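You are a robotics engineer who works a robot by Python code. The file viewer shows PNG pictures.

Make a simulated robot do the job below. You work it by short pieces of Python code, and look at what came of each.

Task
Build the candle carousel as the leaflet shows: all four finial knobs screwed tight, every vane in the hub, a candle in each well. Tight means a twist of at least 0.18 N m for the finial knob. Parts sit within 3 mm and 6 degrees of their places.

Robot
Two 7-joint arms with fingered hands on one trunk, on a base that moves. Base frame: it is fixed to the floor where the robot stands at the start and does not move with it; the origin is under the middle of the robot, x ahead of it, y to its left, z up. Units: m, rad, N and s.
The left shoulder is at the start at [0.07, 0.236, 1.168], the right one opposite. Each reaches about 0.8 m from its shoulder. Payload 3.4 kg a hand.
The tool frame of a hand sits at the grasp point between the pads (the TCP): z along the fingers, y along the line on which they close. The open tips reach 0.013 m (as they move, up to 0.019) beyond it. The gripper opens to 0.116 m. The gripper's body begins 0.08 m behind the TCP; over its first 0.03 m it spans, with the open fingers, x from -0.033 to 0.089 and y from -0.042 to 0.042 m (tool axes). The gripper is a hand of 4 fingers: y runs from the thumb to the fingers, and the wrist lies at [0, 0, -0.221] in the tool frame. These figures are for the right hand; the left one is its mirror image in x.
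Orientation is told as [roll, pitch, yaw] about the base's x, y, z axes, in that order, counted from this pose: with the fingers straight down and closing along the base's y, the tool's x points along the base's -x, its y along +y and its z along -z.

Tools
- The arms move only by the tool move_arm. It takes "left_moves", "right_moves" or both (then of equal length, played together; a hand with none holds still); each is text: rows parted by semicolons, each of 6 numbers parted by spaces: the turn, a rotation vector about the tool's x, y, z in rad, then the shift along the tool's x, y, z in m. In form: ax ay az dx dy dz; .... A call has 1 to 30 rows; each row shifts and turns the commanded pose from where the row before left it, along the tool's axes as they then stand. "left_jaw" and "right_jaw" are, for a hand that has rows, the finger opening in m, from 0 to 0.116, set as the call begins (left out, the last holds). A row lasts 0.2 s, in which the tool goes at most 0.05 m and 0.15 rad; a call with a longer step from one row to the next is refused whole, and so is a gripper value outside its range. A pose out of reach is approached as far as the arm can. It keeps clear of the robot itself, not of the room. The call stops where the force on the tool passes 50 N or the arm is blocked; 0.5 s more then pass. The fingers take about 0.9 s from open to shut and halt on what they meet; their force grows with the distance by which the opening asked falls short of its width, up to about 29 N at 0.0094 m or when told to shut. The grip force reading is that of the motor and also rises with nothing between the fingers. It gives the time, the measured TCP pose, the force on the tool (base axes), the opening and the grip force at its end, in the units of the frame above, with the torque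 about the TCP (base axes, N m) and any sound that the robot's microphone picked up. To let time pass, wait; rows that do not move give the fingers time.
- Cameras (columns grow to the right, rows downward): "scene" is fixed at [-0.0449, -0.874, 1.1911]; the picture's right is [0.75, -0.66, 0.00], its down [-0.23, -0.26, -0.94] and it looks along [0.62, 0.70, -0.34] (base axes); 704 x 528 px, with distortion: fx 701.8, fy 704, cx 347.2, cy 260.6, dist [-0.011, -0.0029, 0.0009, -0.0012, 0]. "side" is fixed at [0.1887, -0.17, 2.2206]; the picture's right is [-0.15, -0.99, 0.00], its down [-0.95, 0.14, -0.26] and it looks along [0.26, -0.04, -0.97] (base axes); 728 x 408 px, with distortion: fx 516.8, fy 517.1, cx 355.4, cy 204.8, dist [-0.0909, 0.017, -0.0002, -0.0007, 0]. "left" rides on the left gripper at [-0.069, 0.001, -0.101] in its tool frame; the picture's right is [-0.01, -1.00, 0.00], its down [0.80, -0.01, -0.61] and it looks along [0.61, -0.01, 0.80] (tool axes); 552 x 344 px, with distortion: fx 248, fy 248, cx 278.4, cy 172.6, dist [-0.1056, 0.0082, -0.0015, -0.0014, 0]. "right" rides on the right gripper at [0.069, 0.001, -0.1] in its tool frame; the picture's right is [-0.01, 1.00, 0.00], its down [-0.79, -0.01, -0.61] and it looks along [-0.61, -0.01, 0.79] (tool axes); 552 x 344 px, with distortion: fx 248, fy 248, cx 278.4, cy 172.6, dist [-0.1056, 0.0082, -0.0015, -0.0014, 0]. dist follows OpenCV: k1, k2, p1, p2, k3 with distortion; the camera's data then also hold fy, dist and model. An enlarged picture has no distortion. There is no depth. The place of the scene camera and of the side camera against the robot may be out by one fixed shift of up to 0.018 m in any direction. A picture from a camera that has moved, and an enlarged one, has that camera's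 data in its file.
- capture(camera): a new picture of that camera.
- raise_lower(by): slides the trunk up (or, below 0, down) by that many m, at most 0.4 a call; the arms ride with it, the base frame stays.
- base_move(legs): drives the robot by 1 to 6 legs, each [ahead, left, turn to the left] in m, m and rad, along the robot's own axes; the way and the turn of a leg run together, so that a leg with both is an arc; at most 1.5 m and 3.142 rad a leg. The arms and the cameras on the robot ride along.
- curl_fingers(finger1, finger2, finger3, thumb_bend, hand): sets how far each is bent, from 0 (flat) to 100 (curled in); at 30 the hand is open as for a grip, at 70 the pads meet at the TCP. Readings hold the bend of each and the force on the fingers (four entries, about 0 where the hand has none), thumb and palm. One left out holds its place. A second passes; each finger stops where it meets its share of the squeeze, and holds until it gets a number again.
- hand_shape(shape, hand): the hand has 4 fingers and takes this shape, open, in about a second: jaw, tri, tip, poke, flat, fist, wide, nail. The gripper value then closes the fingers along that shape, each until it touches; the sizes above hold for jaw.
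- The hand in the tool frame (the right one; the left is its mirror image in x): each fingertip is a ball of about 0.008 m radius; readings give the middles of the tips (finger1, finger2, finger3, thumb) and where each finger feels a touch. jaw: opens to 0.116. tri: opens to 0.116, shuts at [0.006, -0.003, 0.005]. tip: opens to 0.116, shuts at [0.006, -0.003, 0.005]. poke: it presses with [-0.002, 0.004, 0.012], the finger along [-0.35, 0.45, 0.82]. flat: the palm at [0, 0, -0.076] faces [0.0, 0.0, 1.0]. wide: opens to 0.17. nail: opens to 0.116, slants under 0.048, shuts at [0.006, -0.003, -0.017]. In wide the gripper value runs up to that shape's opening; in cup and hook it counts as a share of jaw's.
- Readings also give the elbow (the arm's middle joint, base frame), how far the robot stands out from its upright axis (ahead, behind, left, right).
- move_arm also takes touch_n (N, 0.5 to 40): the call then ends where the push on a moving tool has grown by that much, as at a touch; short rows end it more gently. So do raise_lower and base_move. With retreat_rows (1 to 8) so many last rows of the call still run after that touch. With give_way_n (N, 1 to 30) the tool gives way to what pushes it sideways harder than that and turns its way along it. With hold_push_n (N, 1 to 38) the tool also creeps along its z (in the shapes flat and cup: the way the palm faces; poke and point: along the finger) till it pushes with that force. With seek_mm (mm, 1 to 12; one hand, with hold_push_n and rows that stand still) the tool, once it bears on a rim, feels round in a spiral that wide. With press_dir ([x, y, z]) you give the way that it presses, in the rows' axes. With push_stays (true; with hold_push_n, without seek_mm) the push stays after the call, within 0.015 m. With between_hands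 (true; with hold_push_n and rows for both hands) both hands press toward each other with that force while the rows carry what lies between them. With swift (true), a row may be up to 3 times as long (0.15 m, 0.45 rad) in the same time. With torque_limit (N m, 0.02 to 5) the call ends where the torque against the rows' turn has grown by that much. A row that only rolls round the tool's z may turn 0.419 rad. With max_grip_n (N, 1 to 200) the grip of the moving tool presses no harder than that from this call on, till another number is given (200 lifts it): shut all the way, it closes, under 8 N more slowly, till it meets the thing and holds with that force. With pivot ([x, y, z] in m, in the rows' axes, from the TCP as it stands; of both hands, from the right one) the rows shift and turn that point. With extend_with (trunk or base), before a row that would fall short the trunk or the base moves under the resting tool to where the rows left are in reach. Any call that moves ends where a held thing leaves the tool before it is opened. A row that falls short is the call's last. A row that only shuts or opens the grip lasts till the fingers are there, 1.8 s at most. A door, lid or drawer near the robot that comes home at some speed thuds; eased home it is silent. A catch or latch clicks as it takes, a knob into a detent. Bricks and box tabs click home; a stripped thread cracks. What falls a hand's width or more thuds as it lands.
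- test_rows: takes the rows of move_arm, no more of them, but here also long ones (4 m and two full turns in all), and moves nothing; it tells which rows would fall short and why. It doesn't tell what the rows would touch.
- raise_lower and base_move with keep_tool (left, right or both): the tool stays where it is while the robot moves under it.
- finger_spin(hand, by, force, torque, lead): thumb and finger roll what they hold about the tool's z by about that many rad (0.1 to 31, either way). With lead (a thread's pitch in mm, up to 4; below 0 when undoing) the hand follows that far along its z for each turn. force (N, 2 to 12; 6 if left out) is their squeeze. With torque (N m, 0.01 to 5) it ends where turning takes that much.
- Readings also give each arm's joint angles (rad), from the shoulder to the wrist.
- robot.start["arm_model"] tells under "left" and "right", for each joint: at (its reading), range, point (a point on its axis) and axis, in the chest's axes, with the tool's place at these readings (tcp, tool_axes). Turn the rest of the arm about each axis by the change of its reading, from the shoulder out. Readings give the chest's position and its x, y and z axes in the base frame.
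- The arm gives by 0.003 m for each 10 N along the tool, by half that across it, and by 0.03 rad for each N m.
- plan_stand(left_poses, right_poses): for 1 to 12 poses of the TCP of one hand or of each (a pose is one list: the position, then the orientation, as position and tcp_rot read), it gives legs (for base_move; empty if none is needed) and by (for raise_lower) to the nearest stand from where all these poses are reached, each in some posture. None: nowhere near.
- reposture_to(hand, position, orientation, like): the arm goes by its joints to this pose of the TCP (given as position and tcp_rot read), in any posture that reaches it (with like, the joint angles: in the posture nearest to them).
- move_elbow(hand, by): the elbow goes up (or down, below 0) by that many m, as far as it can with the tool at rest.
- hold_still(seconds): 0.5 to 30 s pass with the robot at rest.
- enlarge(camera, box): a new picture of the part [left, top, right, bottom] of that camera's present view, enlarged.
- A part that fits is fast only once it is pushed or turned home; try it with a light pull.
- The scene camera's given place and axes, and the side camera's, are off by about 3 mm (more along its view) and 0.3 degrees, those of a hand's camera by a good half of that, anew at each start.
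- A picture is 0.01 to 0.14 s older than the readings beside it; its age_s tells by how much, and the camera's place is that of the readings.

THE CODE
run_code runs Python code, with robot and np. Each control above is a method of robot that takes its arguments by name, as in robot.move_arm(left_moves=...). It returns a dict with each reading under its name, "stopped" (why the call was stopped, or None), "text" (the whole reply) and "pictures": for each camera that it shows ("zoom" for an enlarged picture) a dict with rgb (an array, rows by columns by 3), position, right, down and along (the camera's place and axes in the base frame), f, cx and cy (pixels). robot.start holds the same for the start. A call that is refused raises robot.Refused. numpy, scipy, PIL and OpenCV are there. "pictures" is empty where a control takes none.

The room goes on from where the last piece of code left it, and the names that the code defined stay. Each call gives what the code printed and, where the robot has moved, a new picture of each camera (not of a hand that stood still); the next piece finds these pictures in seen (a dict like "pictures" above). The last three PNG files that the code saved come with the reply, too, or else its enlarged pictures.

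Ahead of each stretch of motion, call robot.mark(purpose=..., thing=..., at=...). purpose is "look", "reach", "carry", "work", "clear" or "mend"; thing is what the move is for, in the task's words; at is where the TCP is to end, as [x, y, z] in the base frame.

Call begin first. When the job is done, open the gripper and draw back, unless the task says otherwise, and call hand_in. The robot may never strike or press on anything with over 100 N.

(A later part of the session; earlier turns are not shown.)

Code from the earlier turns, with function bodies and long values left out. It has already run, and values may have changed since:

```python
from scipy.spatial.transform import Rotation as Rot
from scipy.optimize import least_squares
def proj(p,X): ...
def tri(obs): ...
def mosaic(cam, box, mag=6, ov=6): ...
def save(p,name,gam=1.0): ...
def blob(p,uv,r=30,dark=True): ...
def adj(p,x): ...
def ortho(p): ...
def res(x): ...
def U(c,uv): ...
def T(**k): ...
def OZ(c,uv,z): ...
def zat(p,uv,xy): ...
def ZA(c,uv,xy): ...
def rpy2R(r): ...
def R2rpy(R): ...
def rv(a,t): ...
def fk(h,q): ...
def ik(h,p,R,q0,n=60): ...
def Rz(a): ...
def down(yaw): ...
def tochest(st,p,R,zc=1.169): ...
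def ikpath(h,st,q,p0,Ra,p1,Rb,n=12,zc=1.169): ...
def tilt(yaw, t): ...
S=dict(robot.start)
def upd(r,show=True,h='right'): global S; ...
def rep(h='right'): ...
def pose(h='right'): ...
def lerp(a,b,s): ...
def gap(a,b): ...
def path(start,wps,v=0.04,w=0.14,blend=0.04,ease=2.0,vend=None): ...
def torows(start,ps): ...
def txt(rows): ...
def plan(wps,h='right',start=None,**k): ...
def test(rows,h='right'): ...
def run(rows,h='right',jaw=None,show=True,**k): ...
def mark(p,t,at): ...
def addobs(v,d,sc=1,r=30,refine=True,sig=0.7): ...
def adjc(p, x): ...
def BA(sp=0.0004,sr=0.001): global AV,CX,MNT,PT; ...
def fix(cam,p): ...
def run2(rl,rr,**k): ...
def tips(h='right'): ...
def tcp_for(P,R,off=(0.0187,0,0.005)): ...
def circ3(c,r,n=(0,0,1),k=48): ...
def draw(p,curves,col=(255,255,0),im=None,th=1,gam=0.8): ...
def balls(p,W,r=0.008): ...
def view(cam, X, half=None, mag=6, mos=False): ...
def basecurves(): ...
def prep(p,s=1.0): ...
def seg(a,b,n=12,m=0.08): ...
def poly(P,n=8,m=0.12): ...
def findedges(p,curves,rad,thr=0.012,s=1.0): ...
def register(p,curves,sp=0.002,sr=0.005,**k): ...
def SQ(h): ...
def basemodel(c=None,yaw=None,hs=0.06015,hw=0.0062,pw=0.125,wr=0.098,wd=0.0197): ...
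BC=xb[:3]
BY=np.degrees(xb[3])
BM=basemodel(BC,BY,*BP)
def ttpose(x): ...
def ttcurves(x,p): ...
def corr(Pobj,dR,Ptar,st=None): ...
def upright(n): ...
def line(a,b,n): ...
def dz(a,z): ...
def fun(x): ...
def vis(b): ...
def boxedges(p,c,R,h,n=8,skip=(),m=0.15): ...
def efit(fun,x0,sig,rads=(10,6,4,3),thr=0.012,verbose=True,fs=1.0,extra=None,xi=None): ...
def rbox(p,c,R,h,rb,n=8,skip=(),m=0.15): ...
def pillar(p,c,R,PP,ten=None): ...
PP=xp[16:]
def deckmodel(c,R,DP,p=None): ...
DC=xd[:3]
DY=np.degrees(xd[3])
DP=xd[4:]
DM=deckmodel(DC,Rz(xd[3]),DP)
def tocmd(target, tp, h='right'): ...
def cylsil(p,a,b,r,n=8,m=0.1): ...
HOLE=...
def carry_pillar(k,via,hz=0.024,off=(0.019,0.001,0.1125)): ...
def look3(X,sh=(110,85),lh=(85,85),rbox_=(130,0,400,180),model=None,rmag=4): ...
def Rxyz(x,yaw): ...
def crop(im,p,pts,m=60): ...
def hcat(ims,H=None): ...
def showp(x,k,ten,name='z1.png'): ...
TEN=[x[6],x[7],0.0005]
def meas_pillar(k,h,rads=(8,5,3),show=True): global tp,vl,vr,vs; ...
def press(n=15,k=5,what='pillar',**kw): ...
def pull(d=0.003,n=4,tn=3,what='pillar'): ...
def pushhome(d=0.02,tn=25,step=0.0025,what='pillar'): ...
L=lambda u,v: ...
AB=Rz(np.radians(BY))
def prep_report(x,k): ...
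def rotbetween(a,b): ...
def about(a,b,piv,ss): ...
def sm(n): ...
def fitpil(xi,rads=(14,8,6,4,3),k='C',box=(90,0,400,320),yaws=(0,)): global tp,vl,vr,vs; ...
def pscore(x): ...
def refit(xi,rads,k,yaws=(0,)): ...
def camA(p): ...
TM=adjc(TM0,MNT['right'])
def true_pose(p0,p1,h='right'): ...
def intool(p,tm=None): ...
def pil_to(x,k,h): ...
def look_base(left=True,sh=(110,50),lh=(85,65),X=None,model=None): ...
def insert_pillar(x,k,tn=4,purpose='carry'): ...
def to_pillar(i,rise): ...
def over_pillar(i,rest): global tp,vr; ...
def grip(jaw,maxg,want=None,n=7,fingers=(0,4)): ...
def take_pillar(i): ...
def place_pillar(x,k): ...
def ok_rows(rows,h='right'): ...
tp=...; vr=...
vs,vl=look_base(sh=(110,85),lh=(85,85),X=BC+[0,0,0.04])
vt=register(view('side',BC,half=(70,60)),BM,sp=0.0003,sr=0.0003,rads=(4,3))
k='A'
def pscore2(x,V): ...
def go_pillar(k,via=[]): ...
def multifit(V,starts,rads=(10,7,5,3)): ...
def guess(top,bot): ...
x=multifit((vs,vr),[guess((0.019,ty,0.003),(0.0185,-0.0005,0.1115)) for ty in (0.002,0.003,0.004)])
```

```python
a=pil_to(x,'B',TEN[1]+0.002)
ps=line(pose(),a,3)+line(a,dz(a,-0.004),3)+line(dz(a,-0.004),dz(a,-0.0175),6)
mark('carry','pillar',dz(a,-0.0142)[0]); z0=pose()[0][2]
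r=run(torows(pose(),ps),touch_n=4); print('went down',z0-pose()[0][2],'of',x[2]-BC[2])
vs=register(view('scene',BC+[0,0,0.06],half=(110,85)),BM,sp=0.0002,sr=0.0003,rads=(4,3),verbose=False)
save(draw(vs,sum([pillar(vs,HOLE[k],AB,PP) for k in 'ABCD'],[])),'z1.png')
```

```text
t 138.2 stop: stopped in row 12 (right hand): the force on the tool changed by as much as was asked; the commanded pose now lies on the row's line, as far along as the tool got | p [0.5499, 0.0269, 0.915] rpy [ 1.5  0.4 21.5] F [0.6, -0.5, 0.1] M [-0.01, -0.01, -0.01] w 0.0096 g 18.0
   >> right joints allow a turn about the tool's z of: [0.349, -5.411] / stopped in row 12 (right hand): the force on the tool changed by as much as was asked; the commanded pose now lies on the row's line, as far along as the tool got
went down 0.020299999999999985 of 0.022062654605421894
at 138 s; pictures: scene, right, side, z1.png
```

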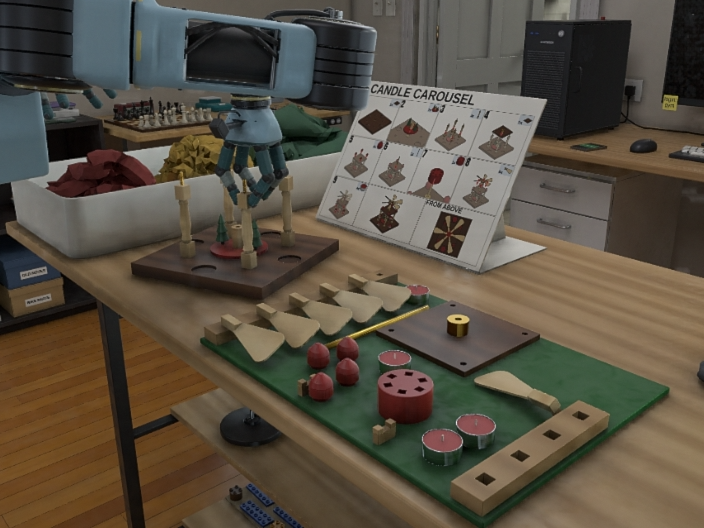

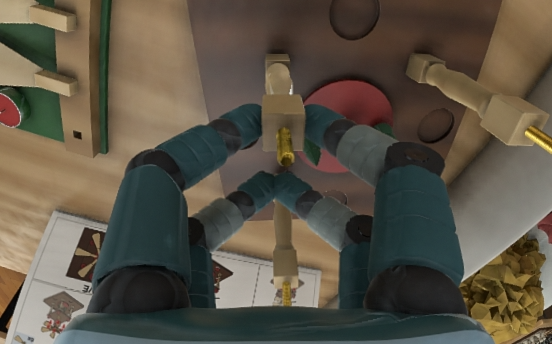

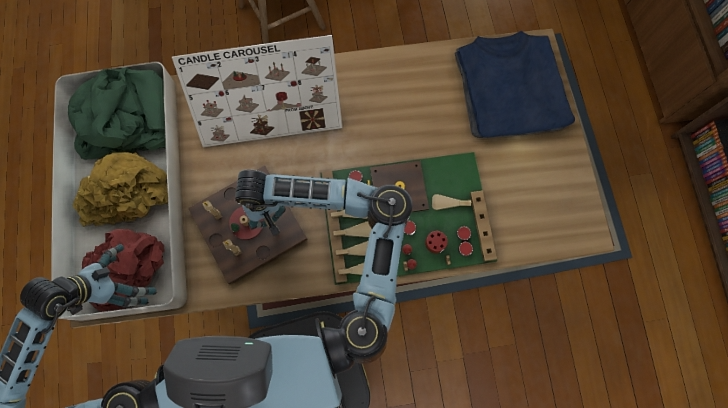

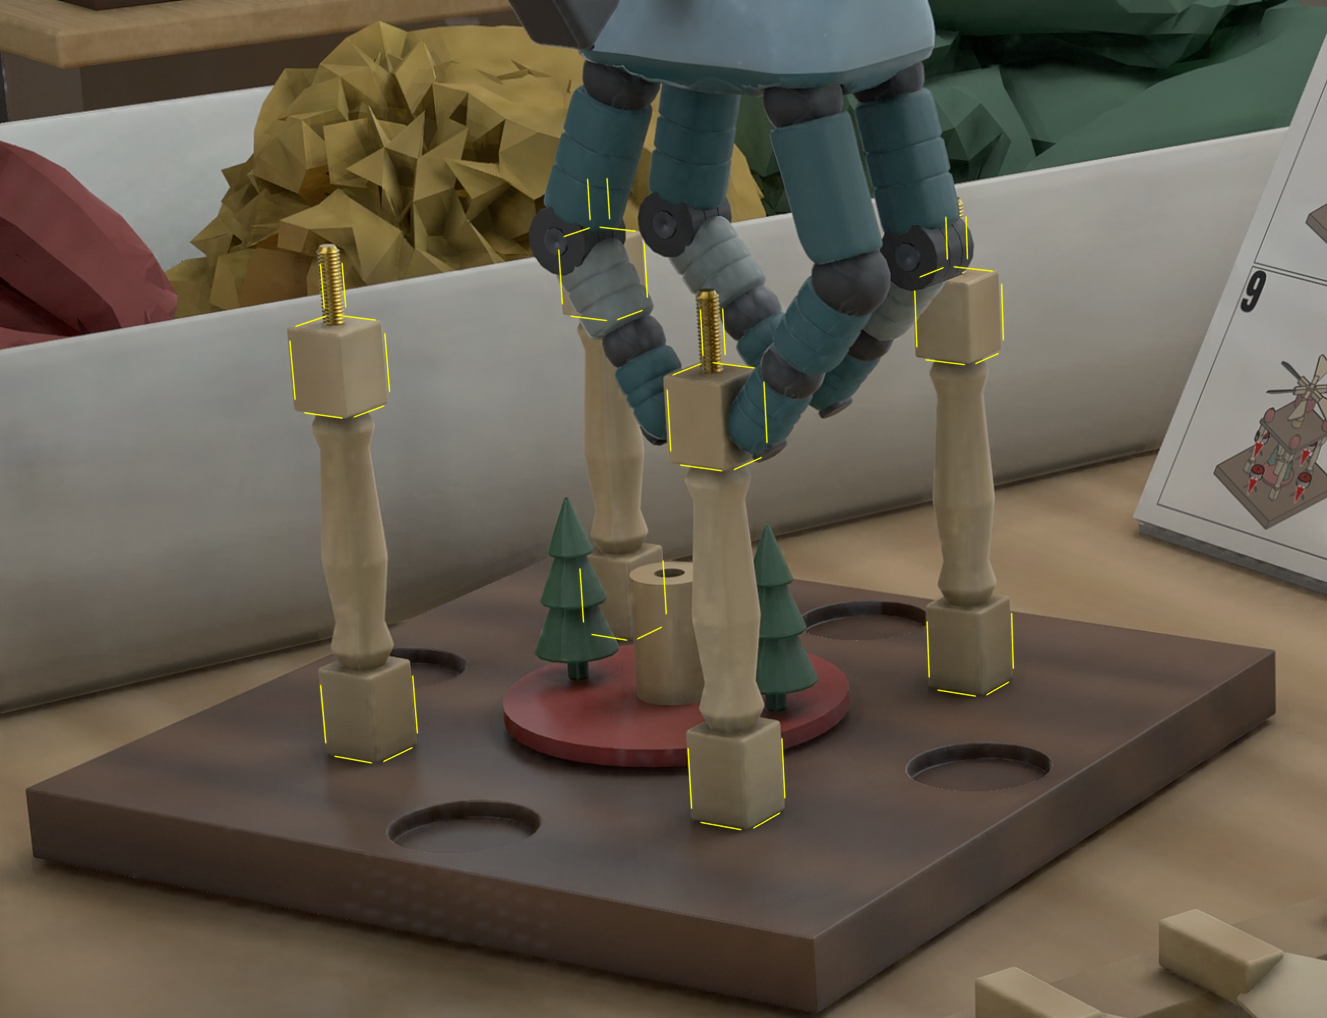

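```python
p,R=pose(); RD=down(DY)
g=tcp_for(DC+[0,0,0.010],RD,(0.019,0,0.004))
rows=[np.zeros(6)]*2+plan([(p+[0,0,0.065],R,0.015),([0.585,-0.14,0.975],down(12)),(g+[0,0,0.09],RD,0.03),(g+[0,0,0.035],RD)],blend=0.08)
if ok_rows(rows):
    mark('reach','deck',g+[0,0,0.035]); r=run(rows,jaw=0.042)
    vr0=fix('right',mosaic('right',[110,0,450,200],mag=4))
    vr=register(vr0,DM,rads=(24,16,10,5,3),thr=0.008); tp=true_pose(None,vr); print('true-read',tp[0]-pose()[0]); save(draw(vr,DM),'z1.png')
```

```text
t 143.7 stop: None | p [0.6218, -0.346, 0.8449] rpy [-0.3  0.  -0.7] F [0.2, -0.1, -0.6] M [0.01, 0.02, -0.02] w 0.0421 g 0.2
   >> right joints allow a turn about the tool's z of: [1.047, -4.887]
fit n 103 med|r| 0.29 inl 0.98 x [ 0.0014 -0.0021 -0.0009  0.0025  0.0027  0.0014] sd [0.0002 0.0002 0.0001 0.0011 0.0012 0.0009]
true-read [-0.0003 -0.0003 -0.002 ]
at 144 s; pictures: scene, right, side, z1.png
```

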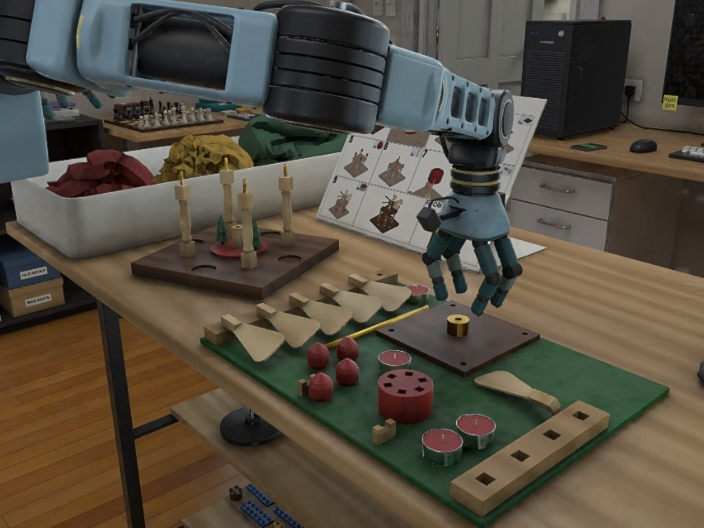

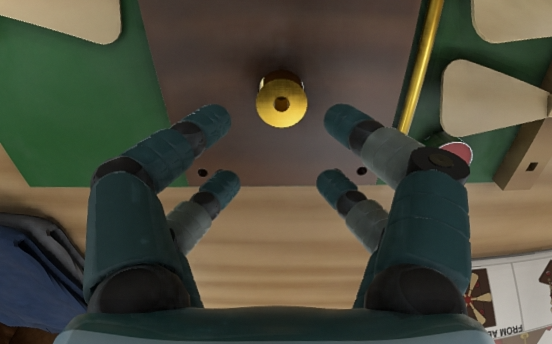

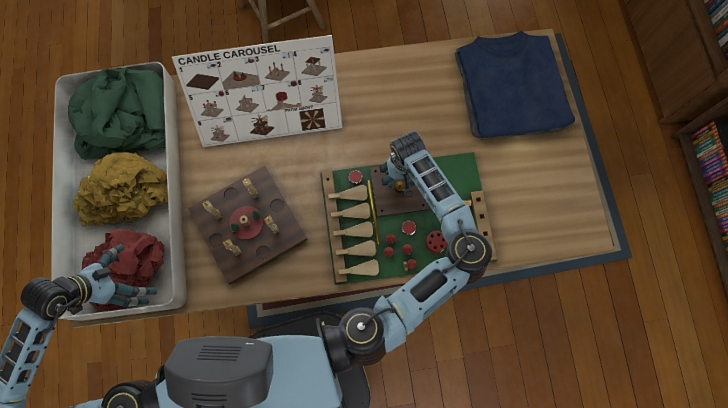

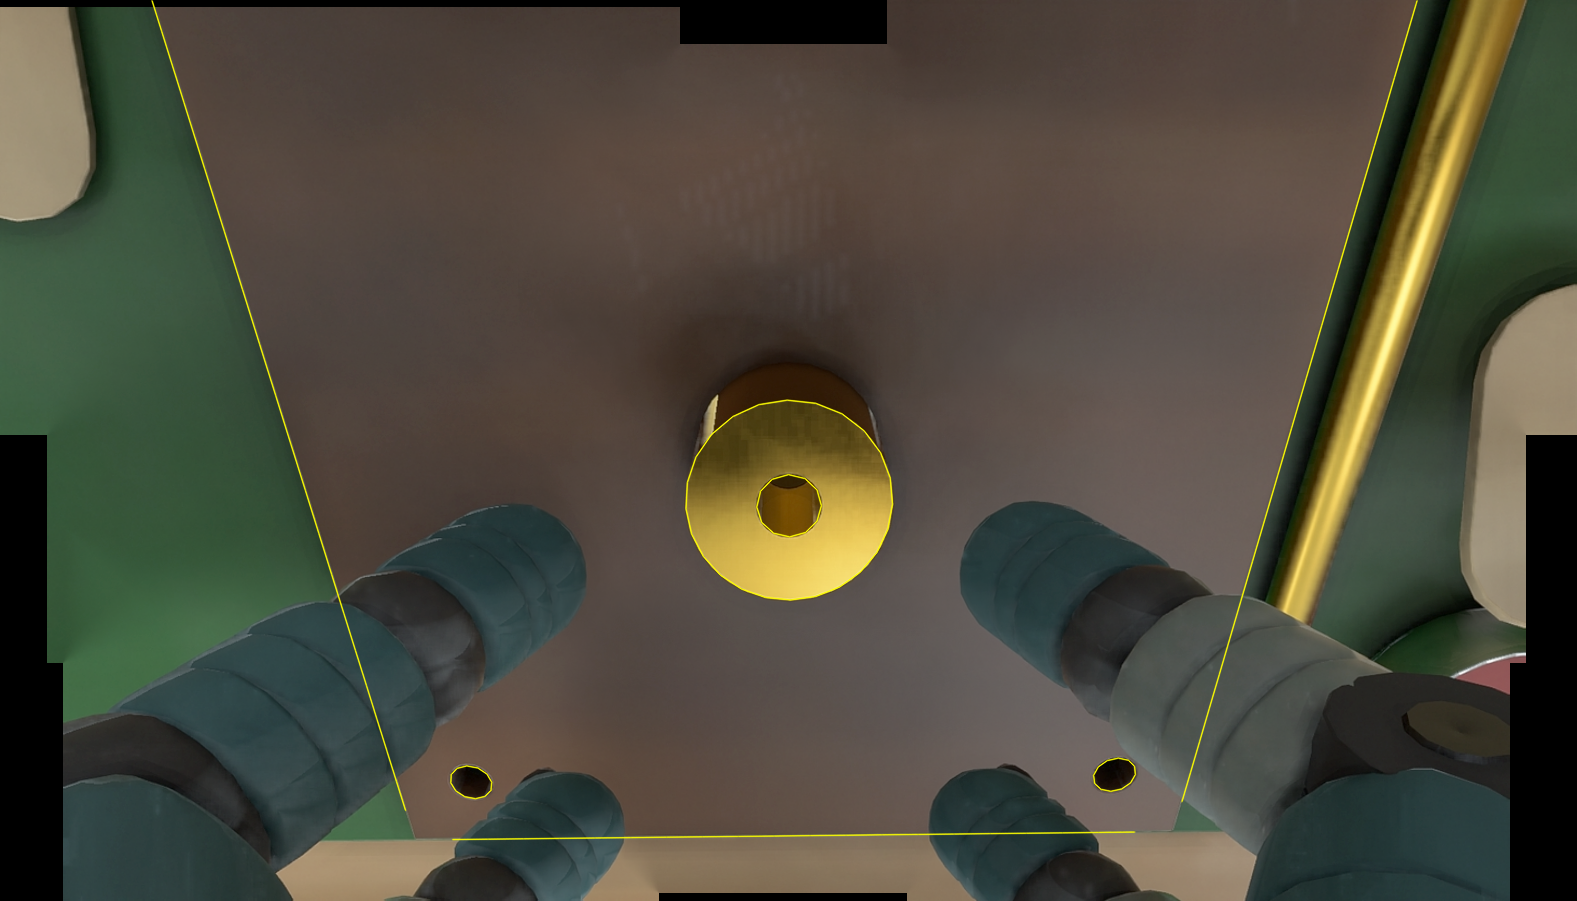

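```python
gD=(tcp_for(DC+[0,0,0.0102],RD,(0.019,0,0.0045)),RD); t=tocmd(gD,tp)
mark('reach','deck',t[0]); run(plan([(t[0]+[0,0,0.018],t[1]),t],v=0.015,blend=0.01),jaw=0.038)
def loc(model,box,rads=(24,16,10,5,3),mag=4,name='z1.png',guess=None,**k):
    global vr,tp
    vr0=fix('right',mosaic('right',list(box),mag=mag))
    if guess is not None: vr0.update(position=guess[0]+guess[1]@TM['position'],**{a:guess[1]@TM[a] for a in('right','down','along')})
    m=model(vr0) if callable(model) else model
    vr=register(vr0,m,rads=rads,thr=0.008,**k); tp=true_pose(None,vr); print('true-read',1000*(tp[0]-pose()[0]))
    if name: save(draw(vr,m),name)
loc(DM,(60,40,500,240),guess=gD)
print('bushing in tool',tp[1].T@(DC+[0,0,0.0102]-tp[0]),np.degrees(R2rpy(tp[1])))
```

```text
t 145.1 stop: None | p [0.6228, -0.3424, 0.8115] rpy [ 0.1 -0.1 -0.4] F [-0.3, 0.4, 0.5] M [-0.01, -0.03, 0.0] w 0.0377 g 0.1
   >> right joints allow a turn about the tool's z of: [1.047, -4.887]
fit n 97 med|r| 0.32 inl 0.9 x [ 0.0001 -0.0005 -0.0005  0.0056 -0.0034  0.004 ] sd [0.0001 0.0001 0.0001 0.0009 0.001  0.001 ]
true-read [ 0.9963 -1.5658 -1.4083]
bushing in tool [ 0.0194 -0.0003  0.0042] [ 0.3233 -0.1902 -0.207 ]
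at 145 s; pictures: scene, right, side
```

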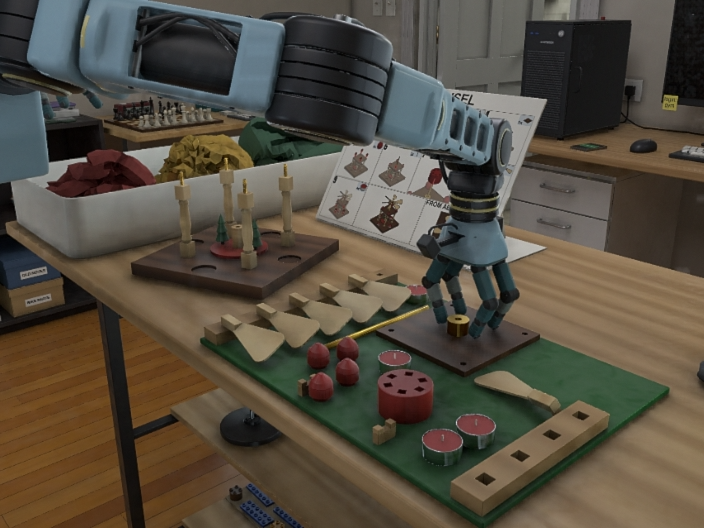

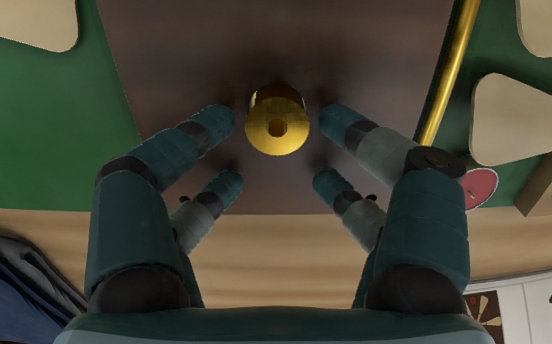

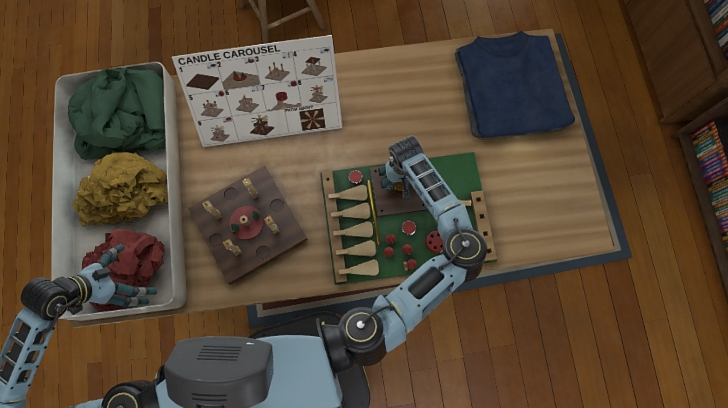

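```python
if grip(0.012,22):
    print(S.get('right_touch'))
    a=pose(); mark('carry','deck',a[0]+[0,0,0.03])
    run(torows(a,[dz(a,z) for z in (0.003,0.009,0.018,0.026,0.03)])); tips(); print(S.get('right_touch'))
    vs=view('scene',DC+[0,0,0.03],half=(110,60)); prep(vs)
    xk=efit(lambda x:[(vs,deckmodel(x[:3],Rxyz(x[3:],DY),DP))],np.r_[DC+[0,0,0.03],0,0,0],[0.002]*3+[0.03]*3,rads=(16,10,5,3)); print(np.degrees(xk[3:]))
    save(draw(vs,deckmodel(xk[:3],Rxyz(xk[3:],DY),DP)),'z1.png')
```

```text
t 147.1 stop: None | p [0.6229, -0.3425, 0.8112] rpy [ 0.2 -0.2 -0.4] F [-0.6, 0.3, 0.1] M [0.01, -0.02, 0.01] w 0.0221 g 22.2
   >> right joints allow a turn about the tool's z of: [1.047, -4.887]
tips tool [[0.0188, 0.0188, 0.0036], [-0.019, 0.0047, -0.001], [-0.0194, -0.0051, -0.0017], [0.0187, -0.0185, 0.0039]] forces [21.8, 0.1, 0.0, 0.0, 21.6, 0.1]
[[0.0195, 0.0138, 0.0043], None, None, [0.0193, -0.0141, 0.0033]]
t 148.7 stop: None | p [0.6224, -0.3435, 0.8407] rpy [ 0.1 -0.2 -0.4] F [-0.1, 0.2, -0.5] M [-0.02, -0.01, 0.0] w 0.022 g 22.2
   >> right joints allow a turn about the tool's z of: [1.047, -4.887]
tips tool [[0.0188, 0.0188, 0.0036], [-0.019, 0.0047, -0.001], [-0.0194, -0.0051, -0.0017], [0.0187, -0.0185, 0.0039]] forces [20.9, 0.0, 0.0, 0.1, 21.0, 0.0]
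[[0.019, 0.0147, 0.004], None, None, [0.0195, -0.0143, 0.0037]]
fit n 162 med|r| 0.17 inl 0.96 x [ 0.6032 -0.3446  0.8266 -0.0216 -0.0024  0.0126] sd [0.0006 0.0005 0.0004 0.0008 0.0008 0.0013]
[-1.2377 -0.1355  0.7193]
at 149 s; pictures: scene, right, side, z1.png
```

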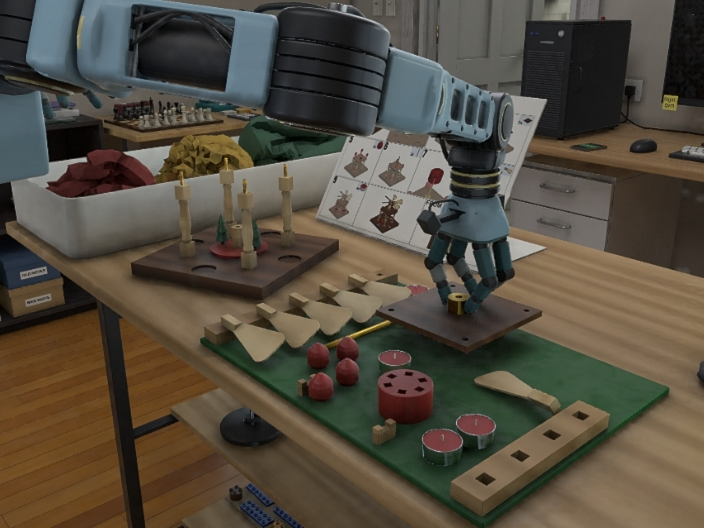

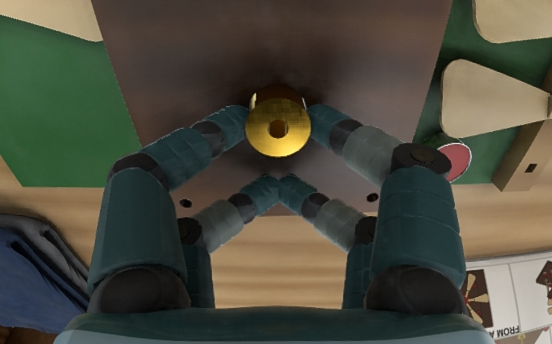

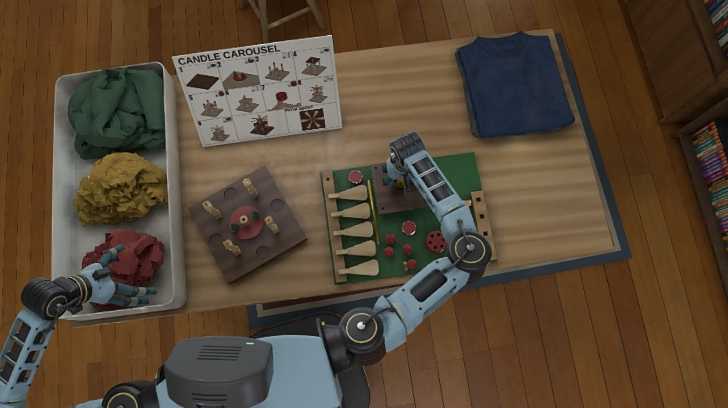

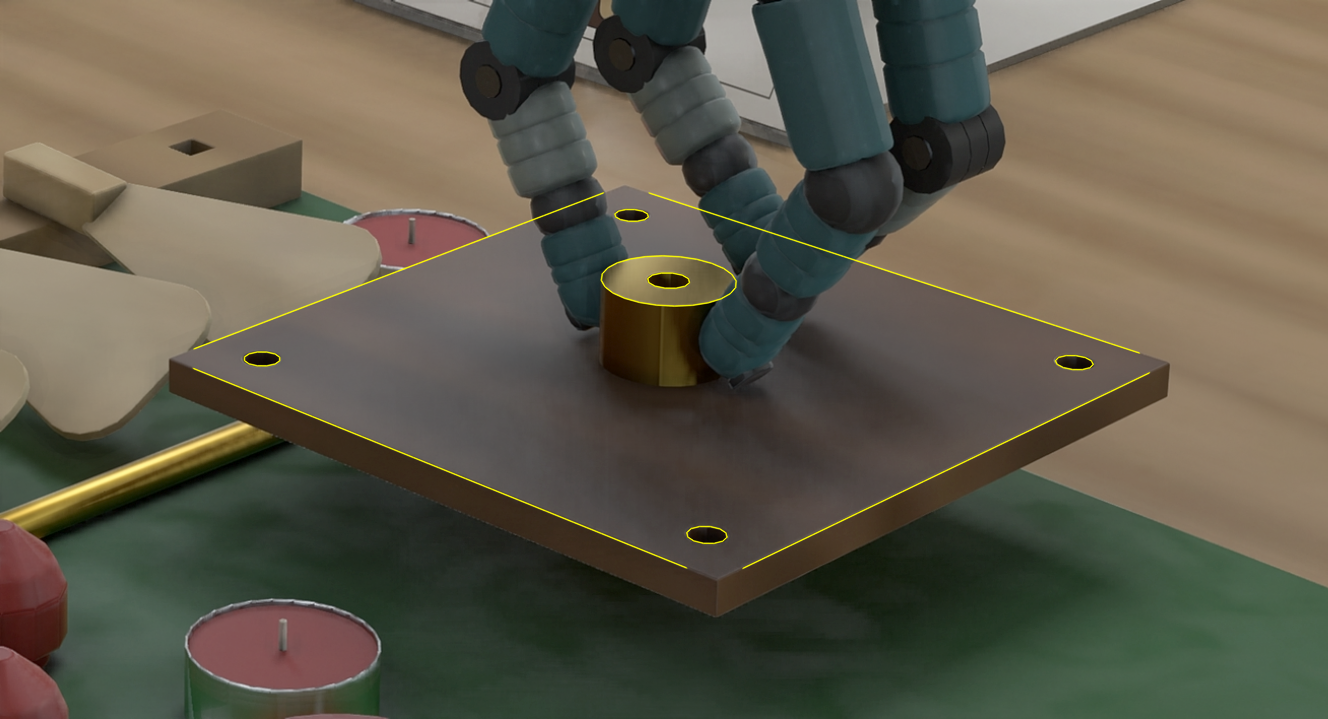

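```python
vs,vl=look_base(sh=(110,90),lh=(95,100),X=BC+[0,0,0.06])
vt=register(view('side',BC,half=(70,60)),BM,sp=0.0003,sr=0.0003,rads=(4,3),verbose=False)
STUD={}
for k in 'ABCD':
    x=efit(lambda x:[(p,pillar(p,x[:3],Rxyz(x[3:],BY),PP)) for p in(vs,vl,vt)],np.r_[HOLE[k],0,0,0],[0.0005]*3+[0.02]*3,rads=(6,4,3),thr=0.008,verbose=False)
    STUD[k]=x[:3]+Rxyz(x[3:],BY)[:,2]*0.1412
    print(k,1000*(x[:3]-HOLE[k]),np.degrees(x[3:]),1000*(STUD[k]-HOLE[k]),pscore2(x,(vs,vl,vt)))
SC_=np.mean(list(STUD.values()),0); print(SC_)
p,R=pose(); Rt=down(BY)
hov=tcp_for([SC_[0],SC_[1],SC_[2]+0.008+0.012],Rt,(0.019,0,0.0144))
rows=plan([([0.62,-0.31,0.95],down(2),0.05),([0.60,-0.12,1.0],down(12),0.08),(hov+[0,0,0.024],Rt,0.018),(hov,Rt)],v=0.03)
if ok_rows(rows):
    mark('carry','deck',hov); run(rows); tips(); print(hov,S['right_joint angles'])
```

```text
fit n 182 med|r| 0.25 inl 0.94 x [ 0.0004 -0.0009 -0.0001  0.0001  0.0006 -0.0002] sd [0.0003 0.0002 0.0003 0.0006 0.0007 0.0006]
A [-0.4272  0.0467  0.3665] [-0.1285  0.009  -2.0737] [ -0.4049   0.3633 141.5661] [0.84, 0.84, 0.89]
B [-0.1569  0.0197  0.5123] [-0.0973 -0.075  -1.1679] [ -0.3417   0.2595 141.712 ] [0.91, 0.75, 0.97]
C [-0.2473 -0.0534  0.3821] [ 0.0526 -0.0861  0.9735] [ -0.4595  -0.183  141.5819] [0.68, 0.85, 0.9]
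D [-0.209   0.2428  0.5963] [-0.1029 -0.0866  0.3878] [ -0.4223   0.4964 141.7959] [0.9, 0.77, 0.94]
[0.5648 0.101  0.9423]
t 154.2 stop: None | p [0.5822, 0.1073, 0.9796] rpy [ 0.1  0.  22.4] F [-0.8, 0.7, -0.5] M [0.01, -0.01, 0.01] w 0.0212 g 22.2
   >> right joints allow a turn about the tool's z of: [0.524, -5.411]
tips tool [[0.0192, 0.0175, 0.0041], [-0.019, 0.0047, -0.001], [-0.0194, -0.0051, -0.0017], [0.0193, -0.0181, 0.0043]] forces [20.1, 0.1, 0.0, 0.0, 20.1, 0.0]
[0.5824 0.1083 0.9767] [1.534, 0.271, -1.415, 1.449, -1.625, 1.707, 2.501]
at 154 s; pictures: scene, right, side, 909_zoom.png, 910_zoom.png, 911_zoom.png
```

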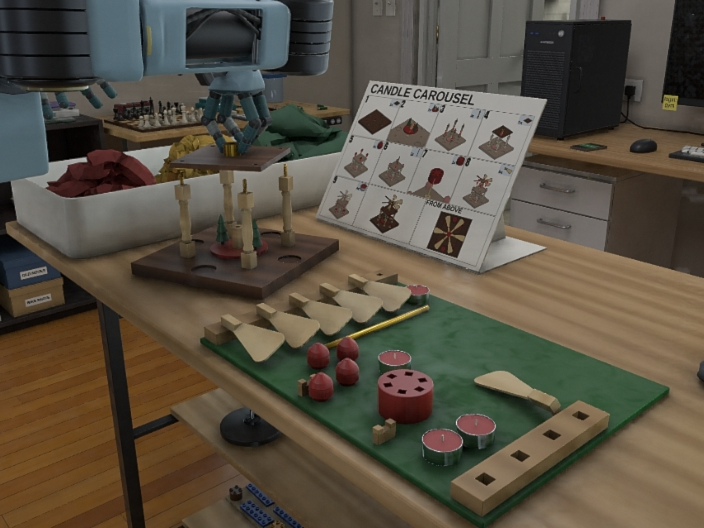

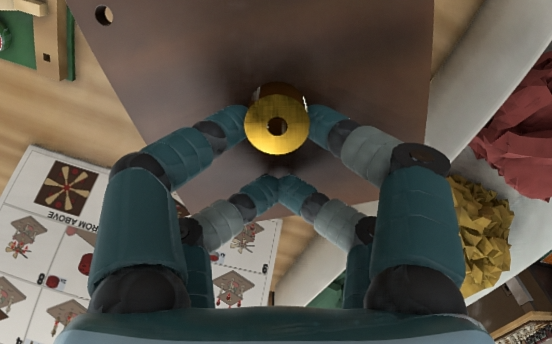

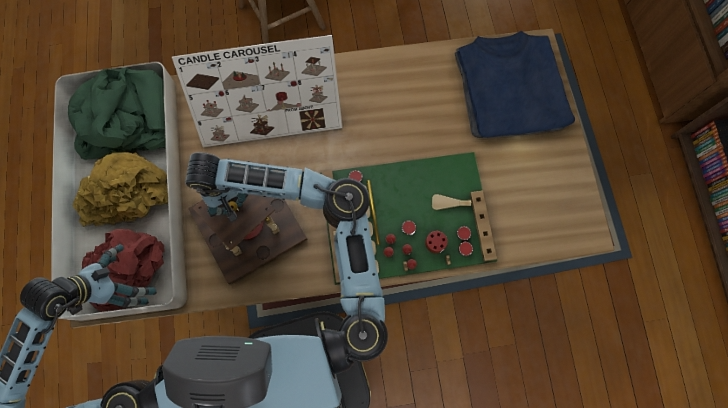

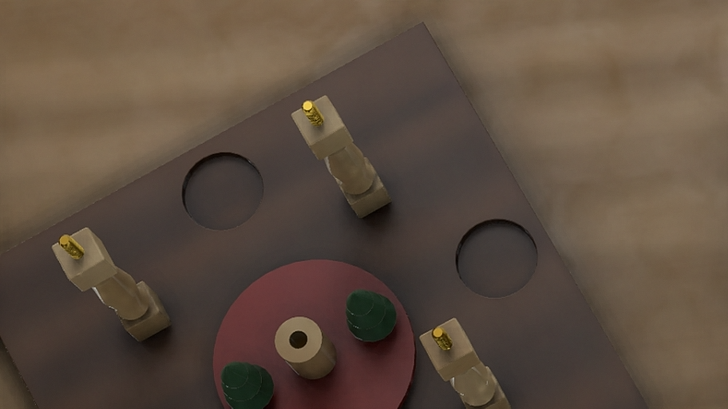

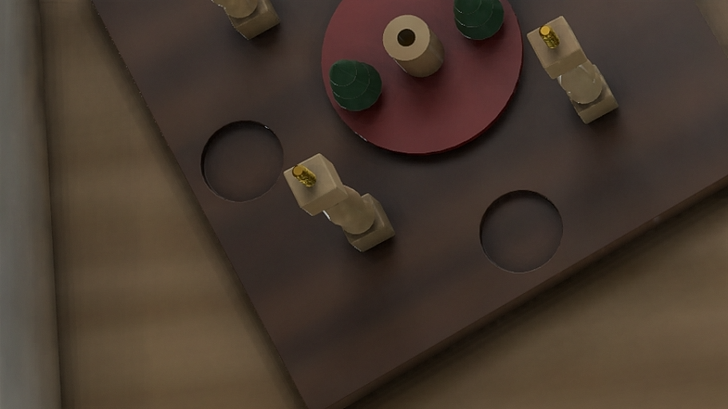

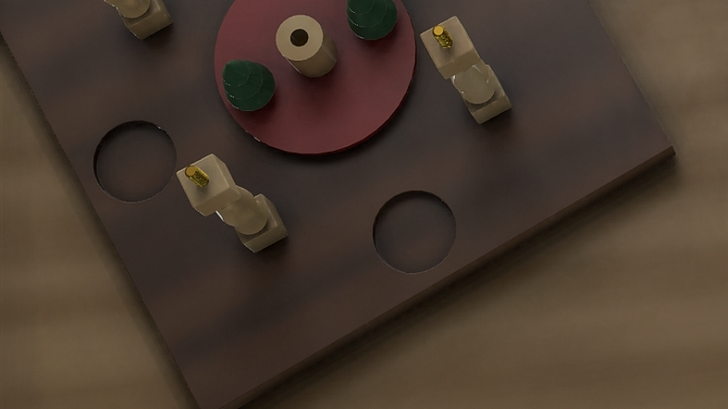

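```python
def deckm(p,x,yaw):
    R=Rxyz(x[3:],yaw); return deckmodel(x[:3],R,DP)+rbox(p,x[:3]-R[:,2]*0.004,R,[DP[2],DP[2],0.004],0.0002,n=20,skip=('top',),m=0.05)[:]
def score(V,f):
    sc=[]
    for p in V:
        c=f(p); e=findedges(p,c,3,0.008,s=p.get('blur',1.0))
        r=((proj(p,np.vstack(c))-e[0])*e[1]).sum(1); sc.append(round(float((np.exp(-0.5*(r/1.5)**2)*e[2]).mean()),2))
    return sc
def fixed_views(X,sh=(110,100),lh=(100,110),th=(70,60),side=True):
    vs,vl=look_base(sh=sh,lh=lh,X=X)
    V=[vs,vl]
    if side:
        vt=view('side',X,half=th); prep(vt); V.append(vt)
    return V
V=fixed_views(BC+[0,0,0.09])
c0=pose()[0]+pose()[1]@[0.019,0,0.0144]
best=None
for yw in (-34,-28,-22,-16):
    x=efit(lambda x:[(p,deckm(p,x,BY)) for p in V],np.r_[c0,0,0,np.radians(yw)],[0.003]*3+[0.03,0.03,0.1],rads=(20,12,8,5,3),thr=0.008,verbose=False)
    sc=score(V,lambda p:deckm(p,x,BY)); print(x[:3],np.degrees(x[3:]),sc)
    if best is None or sum(sc)>best[0]: best=(sum(sc),x)
xk=best[1]
def showd(x,name='z1.png'):
    ims=[crop(draw(p,deckm(p,x,BY)+[s[None] for s in STUD.values()]),p,x[:3]+SQ(0.1),30) for p in V]
    save(ims[0],name); save(hcat(ims[1:],600),'z2.png')
showd(xk)
```

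```text
fit n 179 med|r| 0.33 inl 0.94 x [ 0.0002  0.0002 -0.0005 -0.0003  0.     -0.    ] sd [0.0003 0.0002 0.0004 0.0007 0.0008 0.0006]
[0.5634 0.0997 0.9644] [ -1.6714   0.3208 -38.0234] [0.38, 0.25, 0.32]
[0.5641 0.0992 0.9661] [ -1.0563  -0.7469 -29.7157] [0.26, 0.14, 0.29]
[0.5636 0.0986 0.9664] [  0.2554  -0.681  -21.7791] [0.3, 0.15, 0.24]
[0.5635 0.101  0.9644] [  0.4302   0.4534 -16.3604] [0.31, 0.17, 0.27]
at 154 s; pictures: z1.png
```

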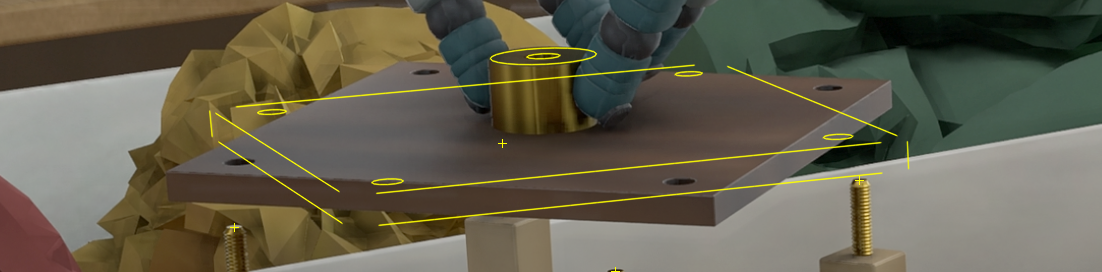

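```python
o=np.maximum(proj(V[0],xk[:3]+SQ(0.1)).min(0)-30,0).astype(int)
hp=[(239,162),(679,182),(827,88),(425,72)]; q=np.array([[-1,1,0],[-1,-1,0],[1,-1,0],[1,1,0]])*DP[0]
s=least_squares(lambda x:np.r_[(proj(V[0],x[:3]+q@Rxyz(x[3:],BY).T)-(np.array(hp)+o)).ravel(),(x[:3]-c0)/0.002],np.r_[c0,0,0,0],x_scale=0.01); print(s.x,np.degrees(s.x[3:]),s.fun.round(1))
xk=efit(lambda x:[(p,deckm(p,x,BY)) for p in V],s.x,[0.003]*3+[0.03,0.03,0.1],rads=(10,8,5,3),thr=0.008)
print(np.degrees(xk[3:]),score(V,lambda p:deckm(p,xk,BY))); showd(xk)
print(np.degrees(S['right_tcp_rot']))
```

```text
[ 0.5633  0.1014  0.9641  0.0052 -0.0096  0.229 ] [ 0.2997 -0.5523 13.1196] [-0.   0.  -0.1 -0.1  0.5  0.  -0.3 -0.1 -0.6  0.6 -0.5]
fit n 652 med|r| 0.53 inl 0.88 x [ 0.5633  0.1011  0.9643  0.0053 -0.0096  0.2289] sd [0.     0.0001 0.     0.0006 0.0005 0.0008]
[ 0.3059 -0.5505 13.1161] [0.87, 0.75, 0.72]
[ 0.0573  0.     22.4026]
at 154 s; pictures: z1.png
```

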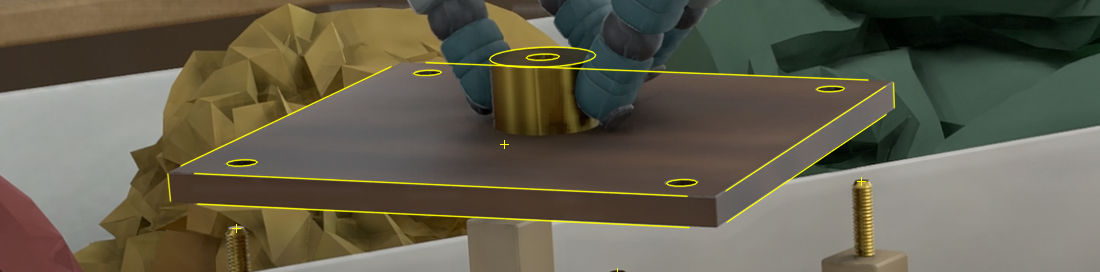

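```python
def deck_to(x,h):
    return corr(x[:3],AB@Rxyz(x[3:],BY).T,[SC_[0],SC_[1],SC_[2]+0.008+h])
t=deck_to(xk,0.0035); a=pose()
mark('carry','deck',t[0]); run(torows(a,about(a,t,(0.019,0,0.014),sm(5)))); tips()
V=fixed_views(BC+[0,0,0.09])
xk=efit(lambda x:[(p,deckm(p,x,BY)) for p in V],np.r_[SC_+[0,0,0.0115],0,0,0],[0.003]*3+[0.03,0.03,0.05],rads=(14,10,8,5,3),thr=0.008)
print(1000*(xk[:3]-SC_-[0,0,0.008]),np.degrees(xk[3:]),score(V,lambda p:deckm(p,xk,BY))); showd(xk)
```

```text
t 155.8 stop: None | p [0.5849, 0.1042, 0.9673] rpy [-0.2  0.5  9.3] F [-0.8, -0.2, -1.4] M [0.02, -0.03, -0.01] w 0.0212 g 21.7
   >> right joints allow a turn about the tool's z of: [0.349, -5.585]
tips tool [[0.0192, 0.0175, 0.0041], [-0.019, 0.0047, -0.001], [-0.0194, -0.0051, -0.0017], [0.0193, -0.0181, 0.0043]] forces [20.1, 0.1, 0.0, 0.0, 20.2, 0.0]
fit n 178 med|r| 0.33 inl 0.93 x [ 0.0002  0.0003 -0.0004 -0.0001  0.     -0.    ] sd [0.0003 0.0002 0.0004 0.0007 0.0008 0.0006]
fit n 667 med|r| 0.52 inl 0.89 x [ 0.565   0.1006  0.9531 -0.0014 -0.0035  0.0031] sd [0.     0.0001 0.     0.0006 0.0006 0.0008]
[ 0.2169 -0.3588  2.7533] [-0.0781 -0.1979  0.1748] [0.84, 0.79, 0.74]
at 156 s; pictures: scene, right, side, z1.png
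```

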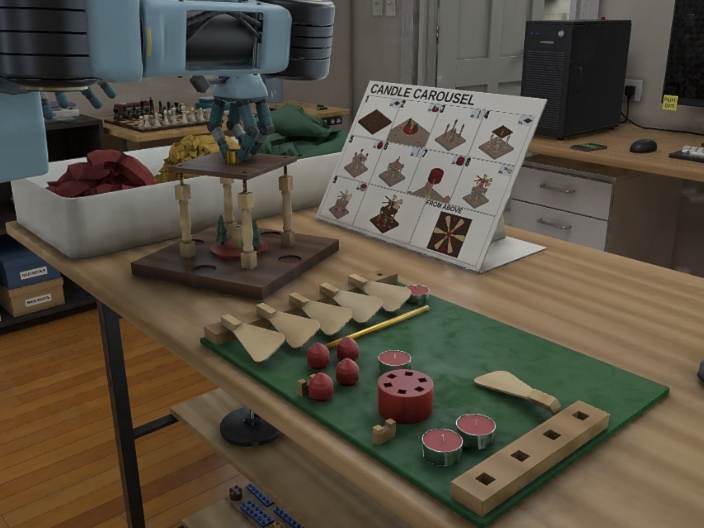

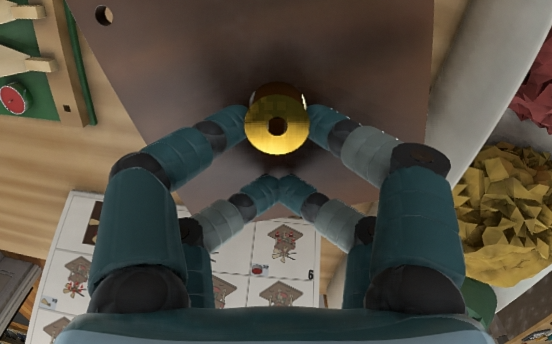

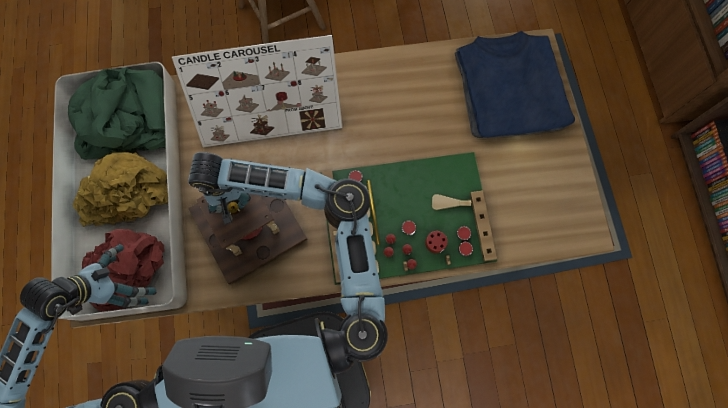

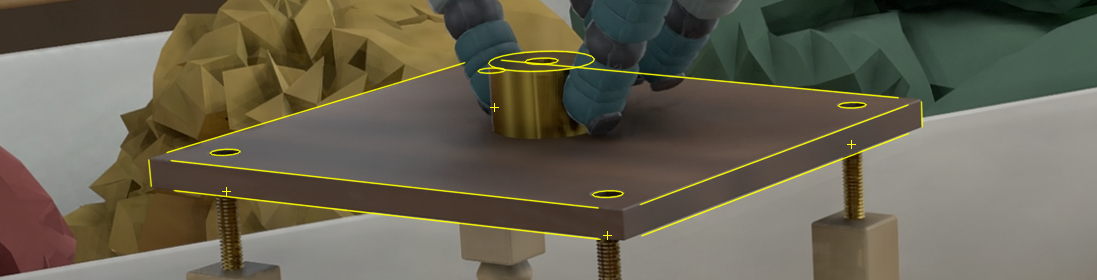

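```python
t=deck_to(xk,0.001); a=pose()
ps=line(a,t,2)+line(t,dz(t,-0.005),3)+line(dz(t,-0.005),dz(t,-0.025),8)
mark('carry','deck',dz(t,-0.0218)[0]); run(torows(a,ps),touch_n=4); print('down',a[0][2]-pose()[0][2]); tips()
V=fixed_views(BC+[0,0,0.09])
zk=xk[2]-(a[0][2]-pose()[0][2])
xk=efit(lambda x:[(p,deckm(p,x,BY)) for p in V],np.r_[SC_[:2],zk,0,0,0],[0.003]*3+[0.03,0.03,0.05],rads=(14,10,8,5,3),thr=0.008)
print(1000*(xk[:3]-BC-[0,0,0.1288]),np.degrees(xk[3:]),score(V,lambda p:deckm(p,xk,BY))); showd(xk)
```

```text
t 159.2 stop: stopped in row 13 (right hand): the force on the tool changed by as much as was asked; the commanded pose now lies on the row's line, as far along as the tool got | p [0.5853, 0.1038, 0.9428] rpy [0.2 0.9 9.3] F [0.2, 0.4, -0.4] M [-0.02, -0.01, -0.02] w 0.0212 g 21.8
   >> right joints allow a turn about the tool's z of: [0.349, -5.585] / stopped in row 13 (right hand): the force on the tool changed by as much as was asked; the commanded pose now lies on the row's line, as far along as the tool got
down 0.024500000000000077
tips tool [[0.0196, 0.0169, 0.0041], [-0.019, 0.0047, -0.001], [-0.0194, -0.0051, -0.0017], [0.0193, -0.0181, 0.0043]] forces [21.1, 0.0, 0.0, 0.0, 21.2, 0.0]
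fit n 176 med|r| 0.36 inl 0.94 x [ 0.0005  0.0001 -0.0005  0.0001  0.0003 -0.0001] sd [0.0003 0.0002 0.0004 0.0007 0.0008 0.0007]
fit n 645 med|r| 0.51 inl 0.86 x [0.5649 0.1008 0.9294 0.0006 0.0002 0.0045] sd [0.     0.0001 0.     0.0006 0.0006 0.0008]
[-0.36    0.0076 -0.046 ] [0.0364 0.0133 0.2577] [0.78, 0.73, 0.71]
at 159 s; pictures: scene, right, side, z1.png, z2.png
```

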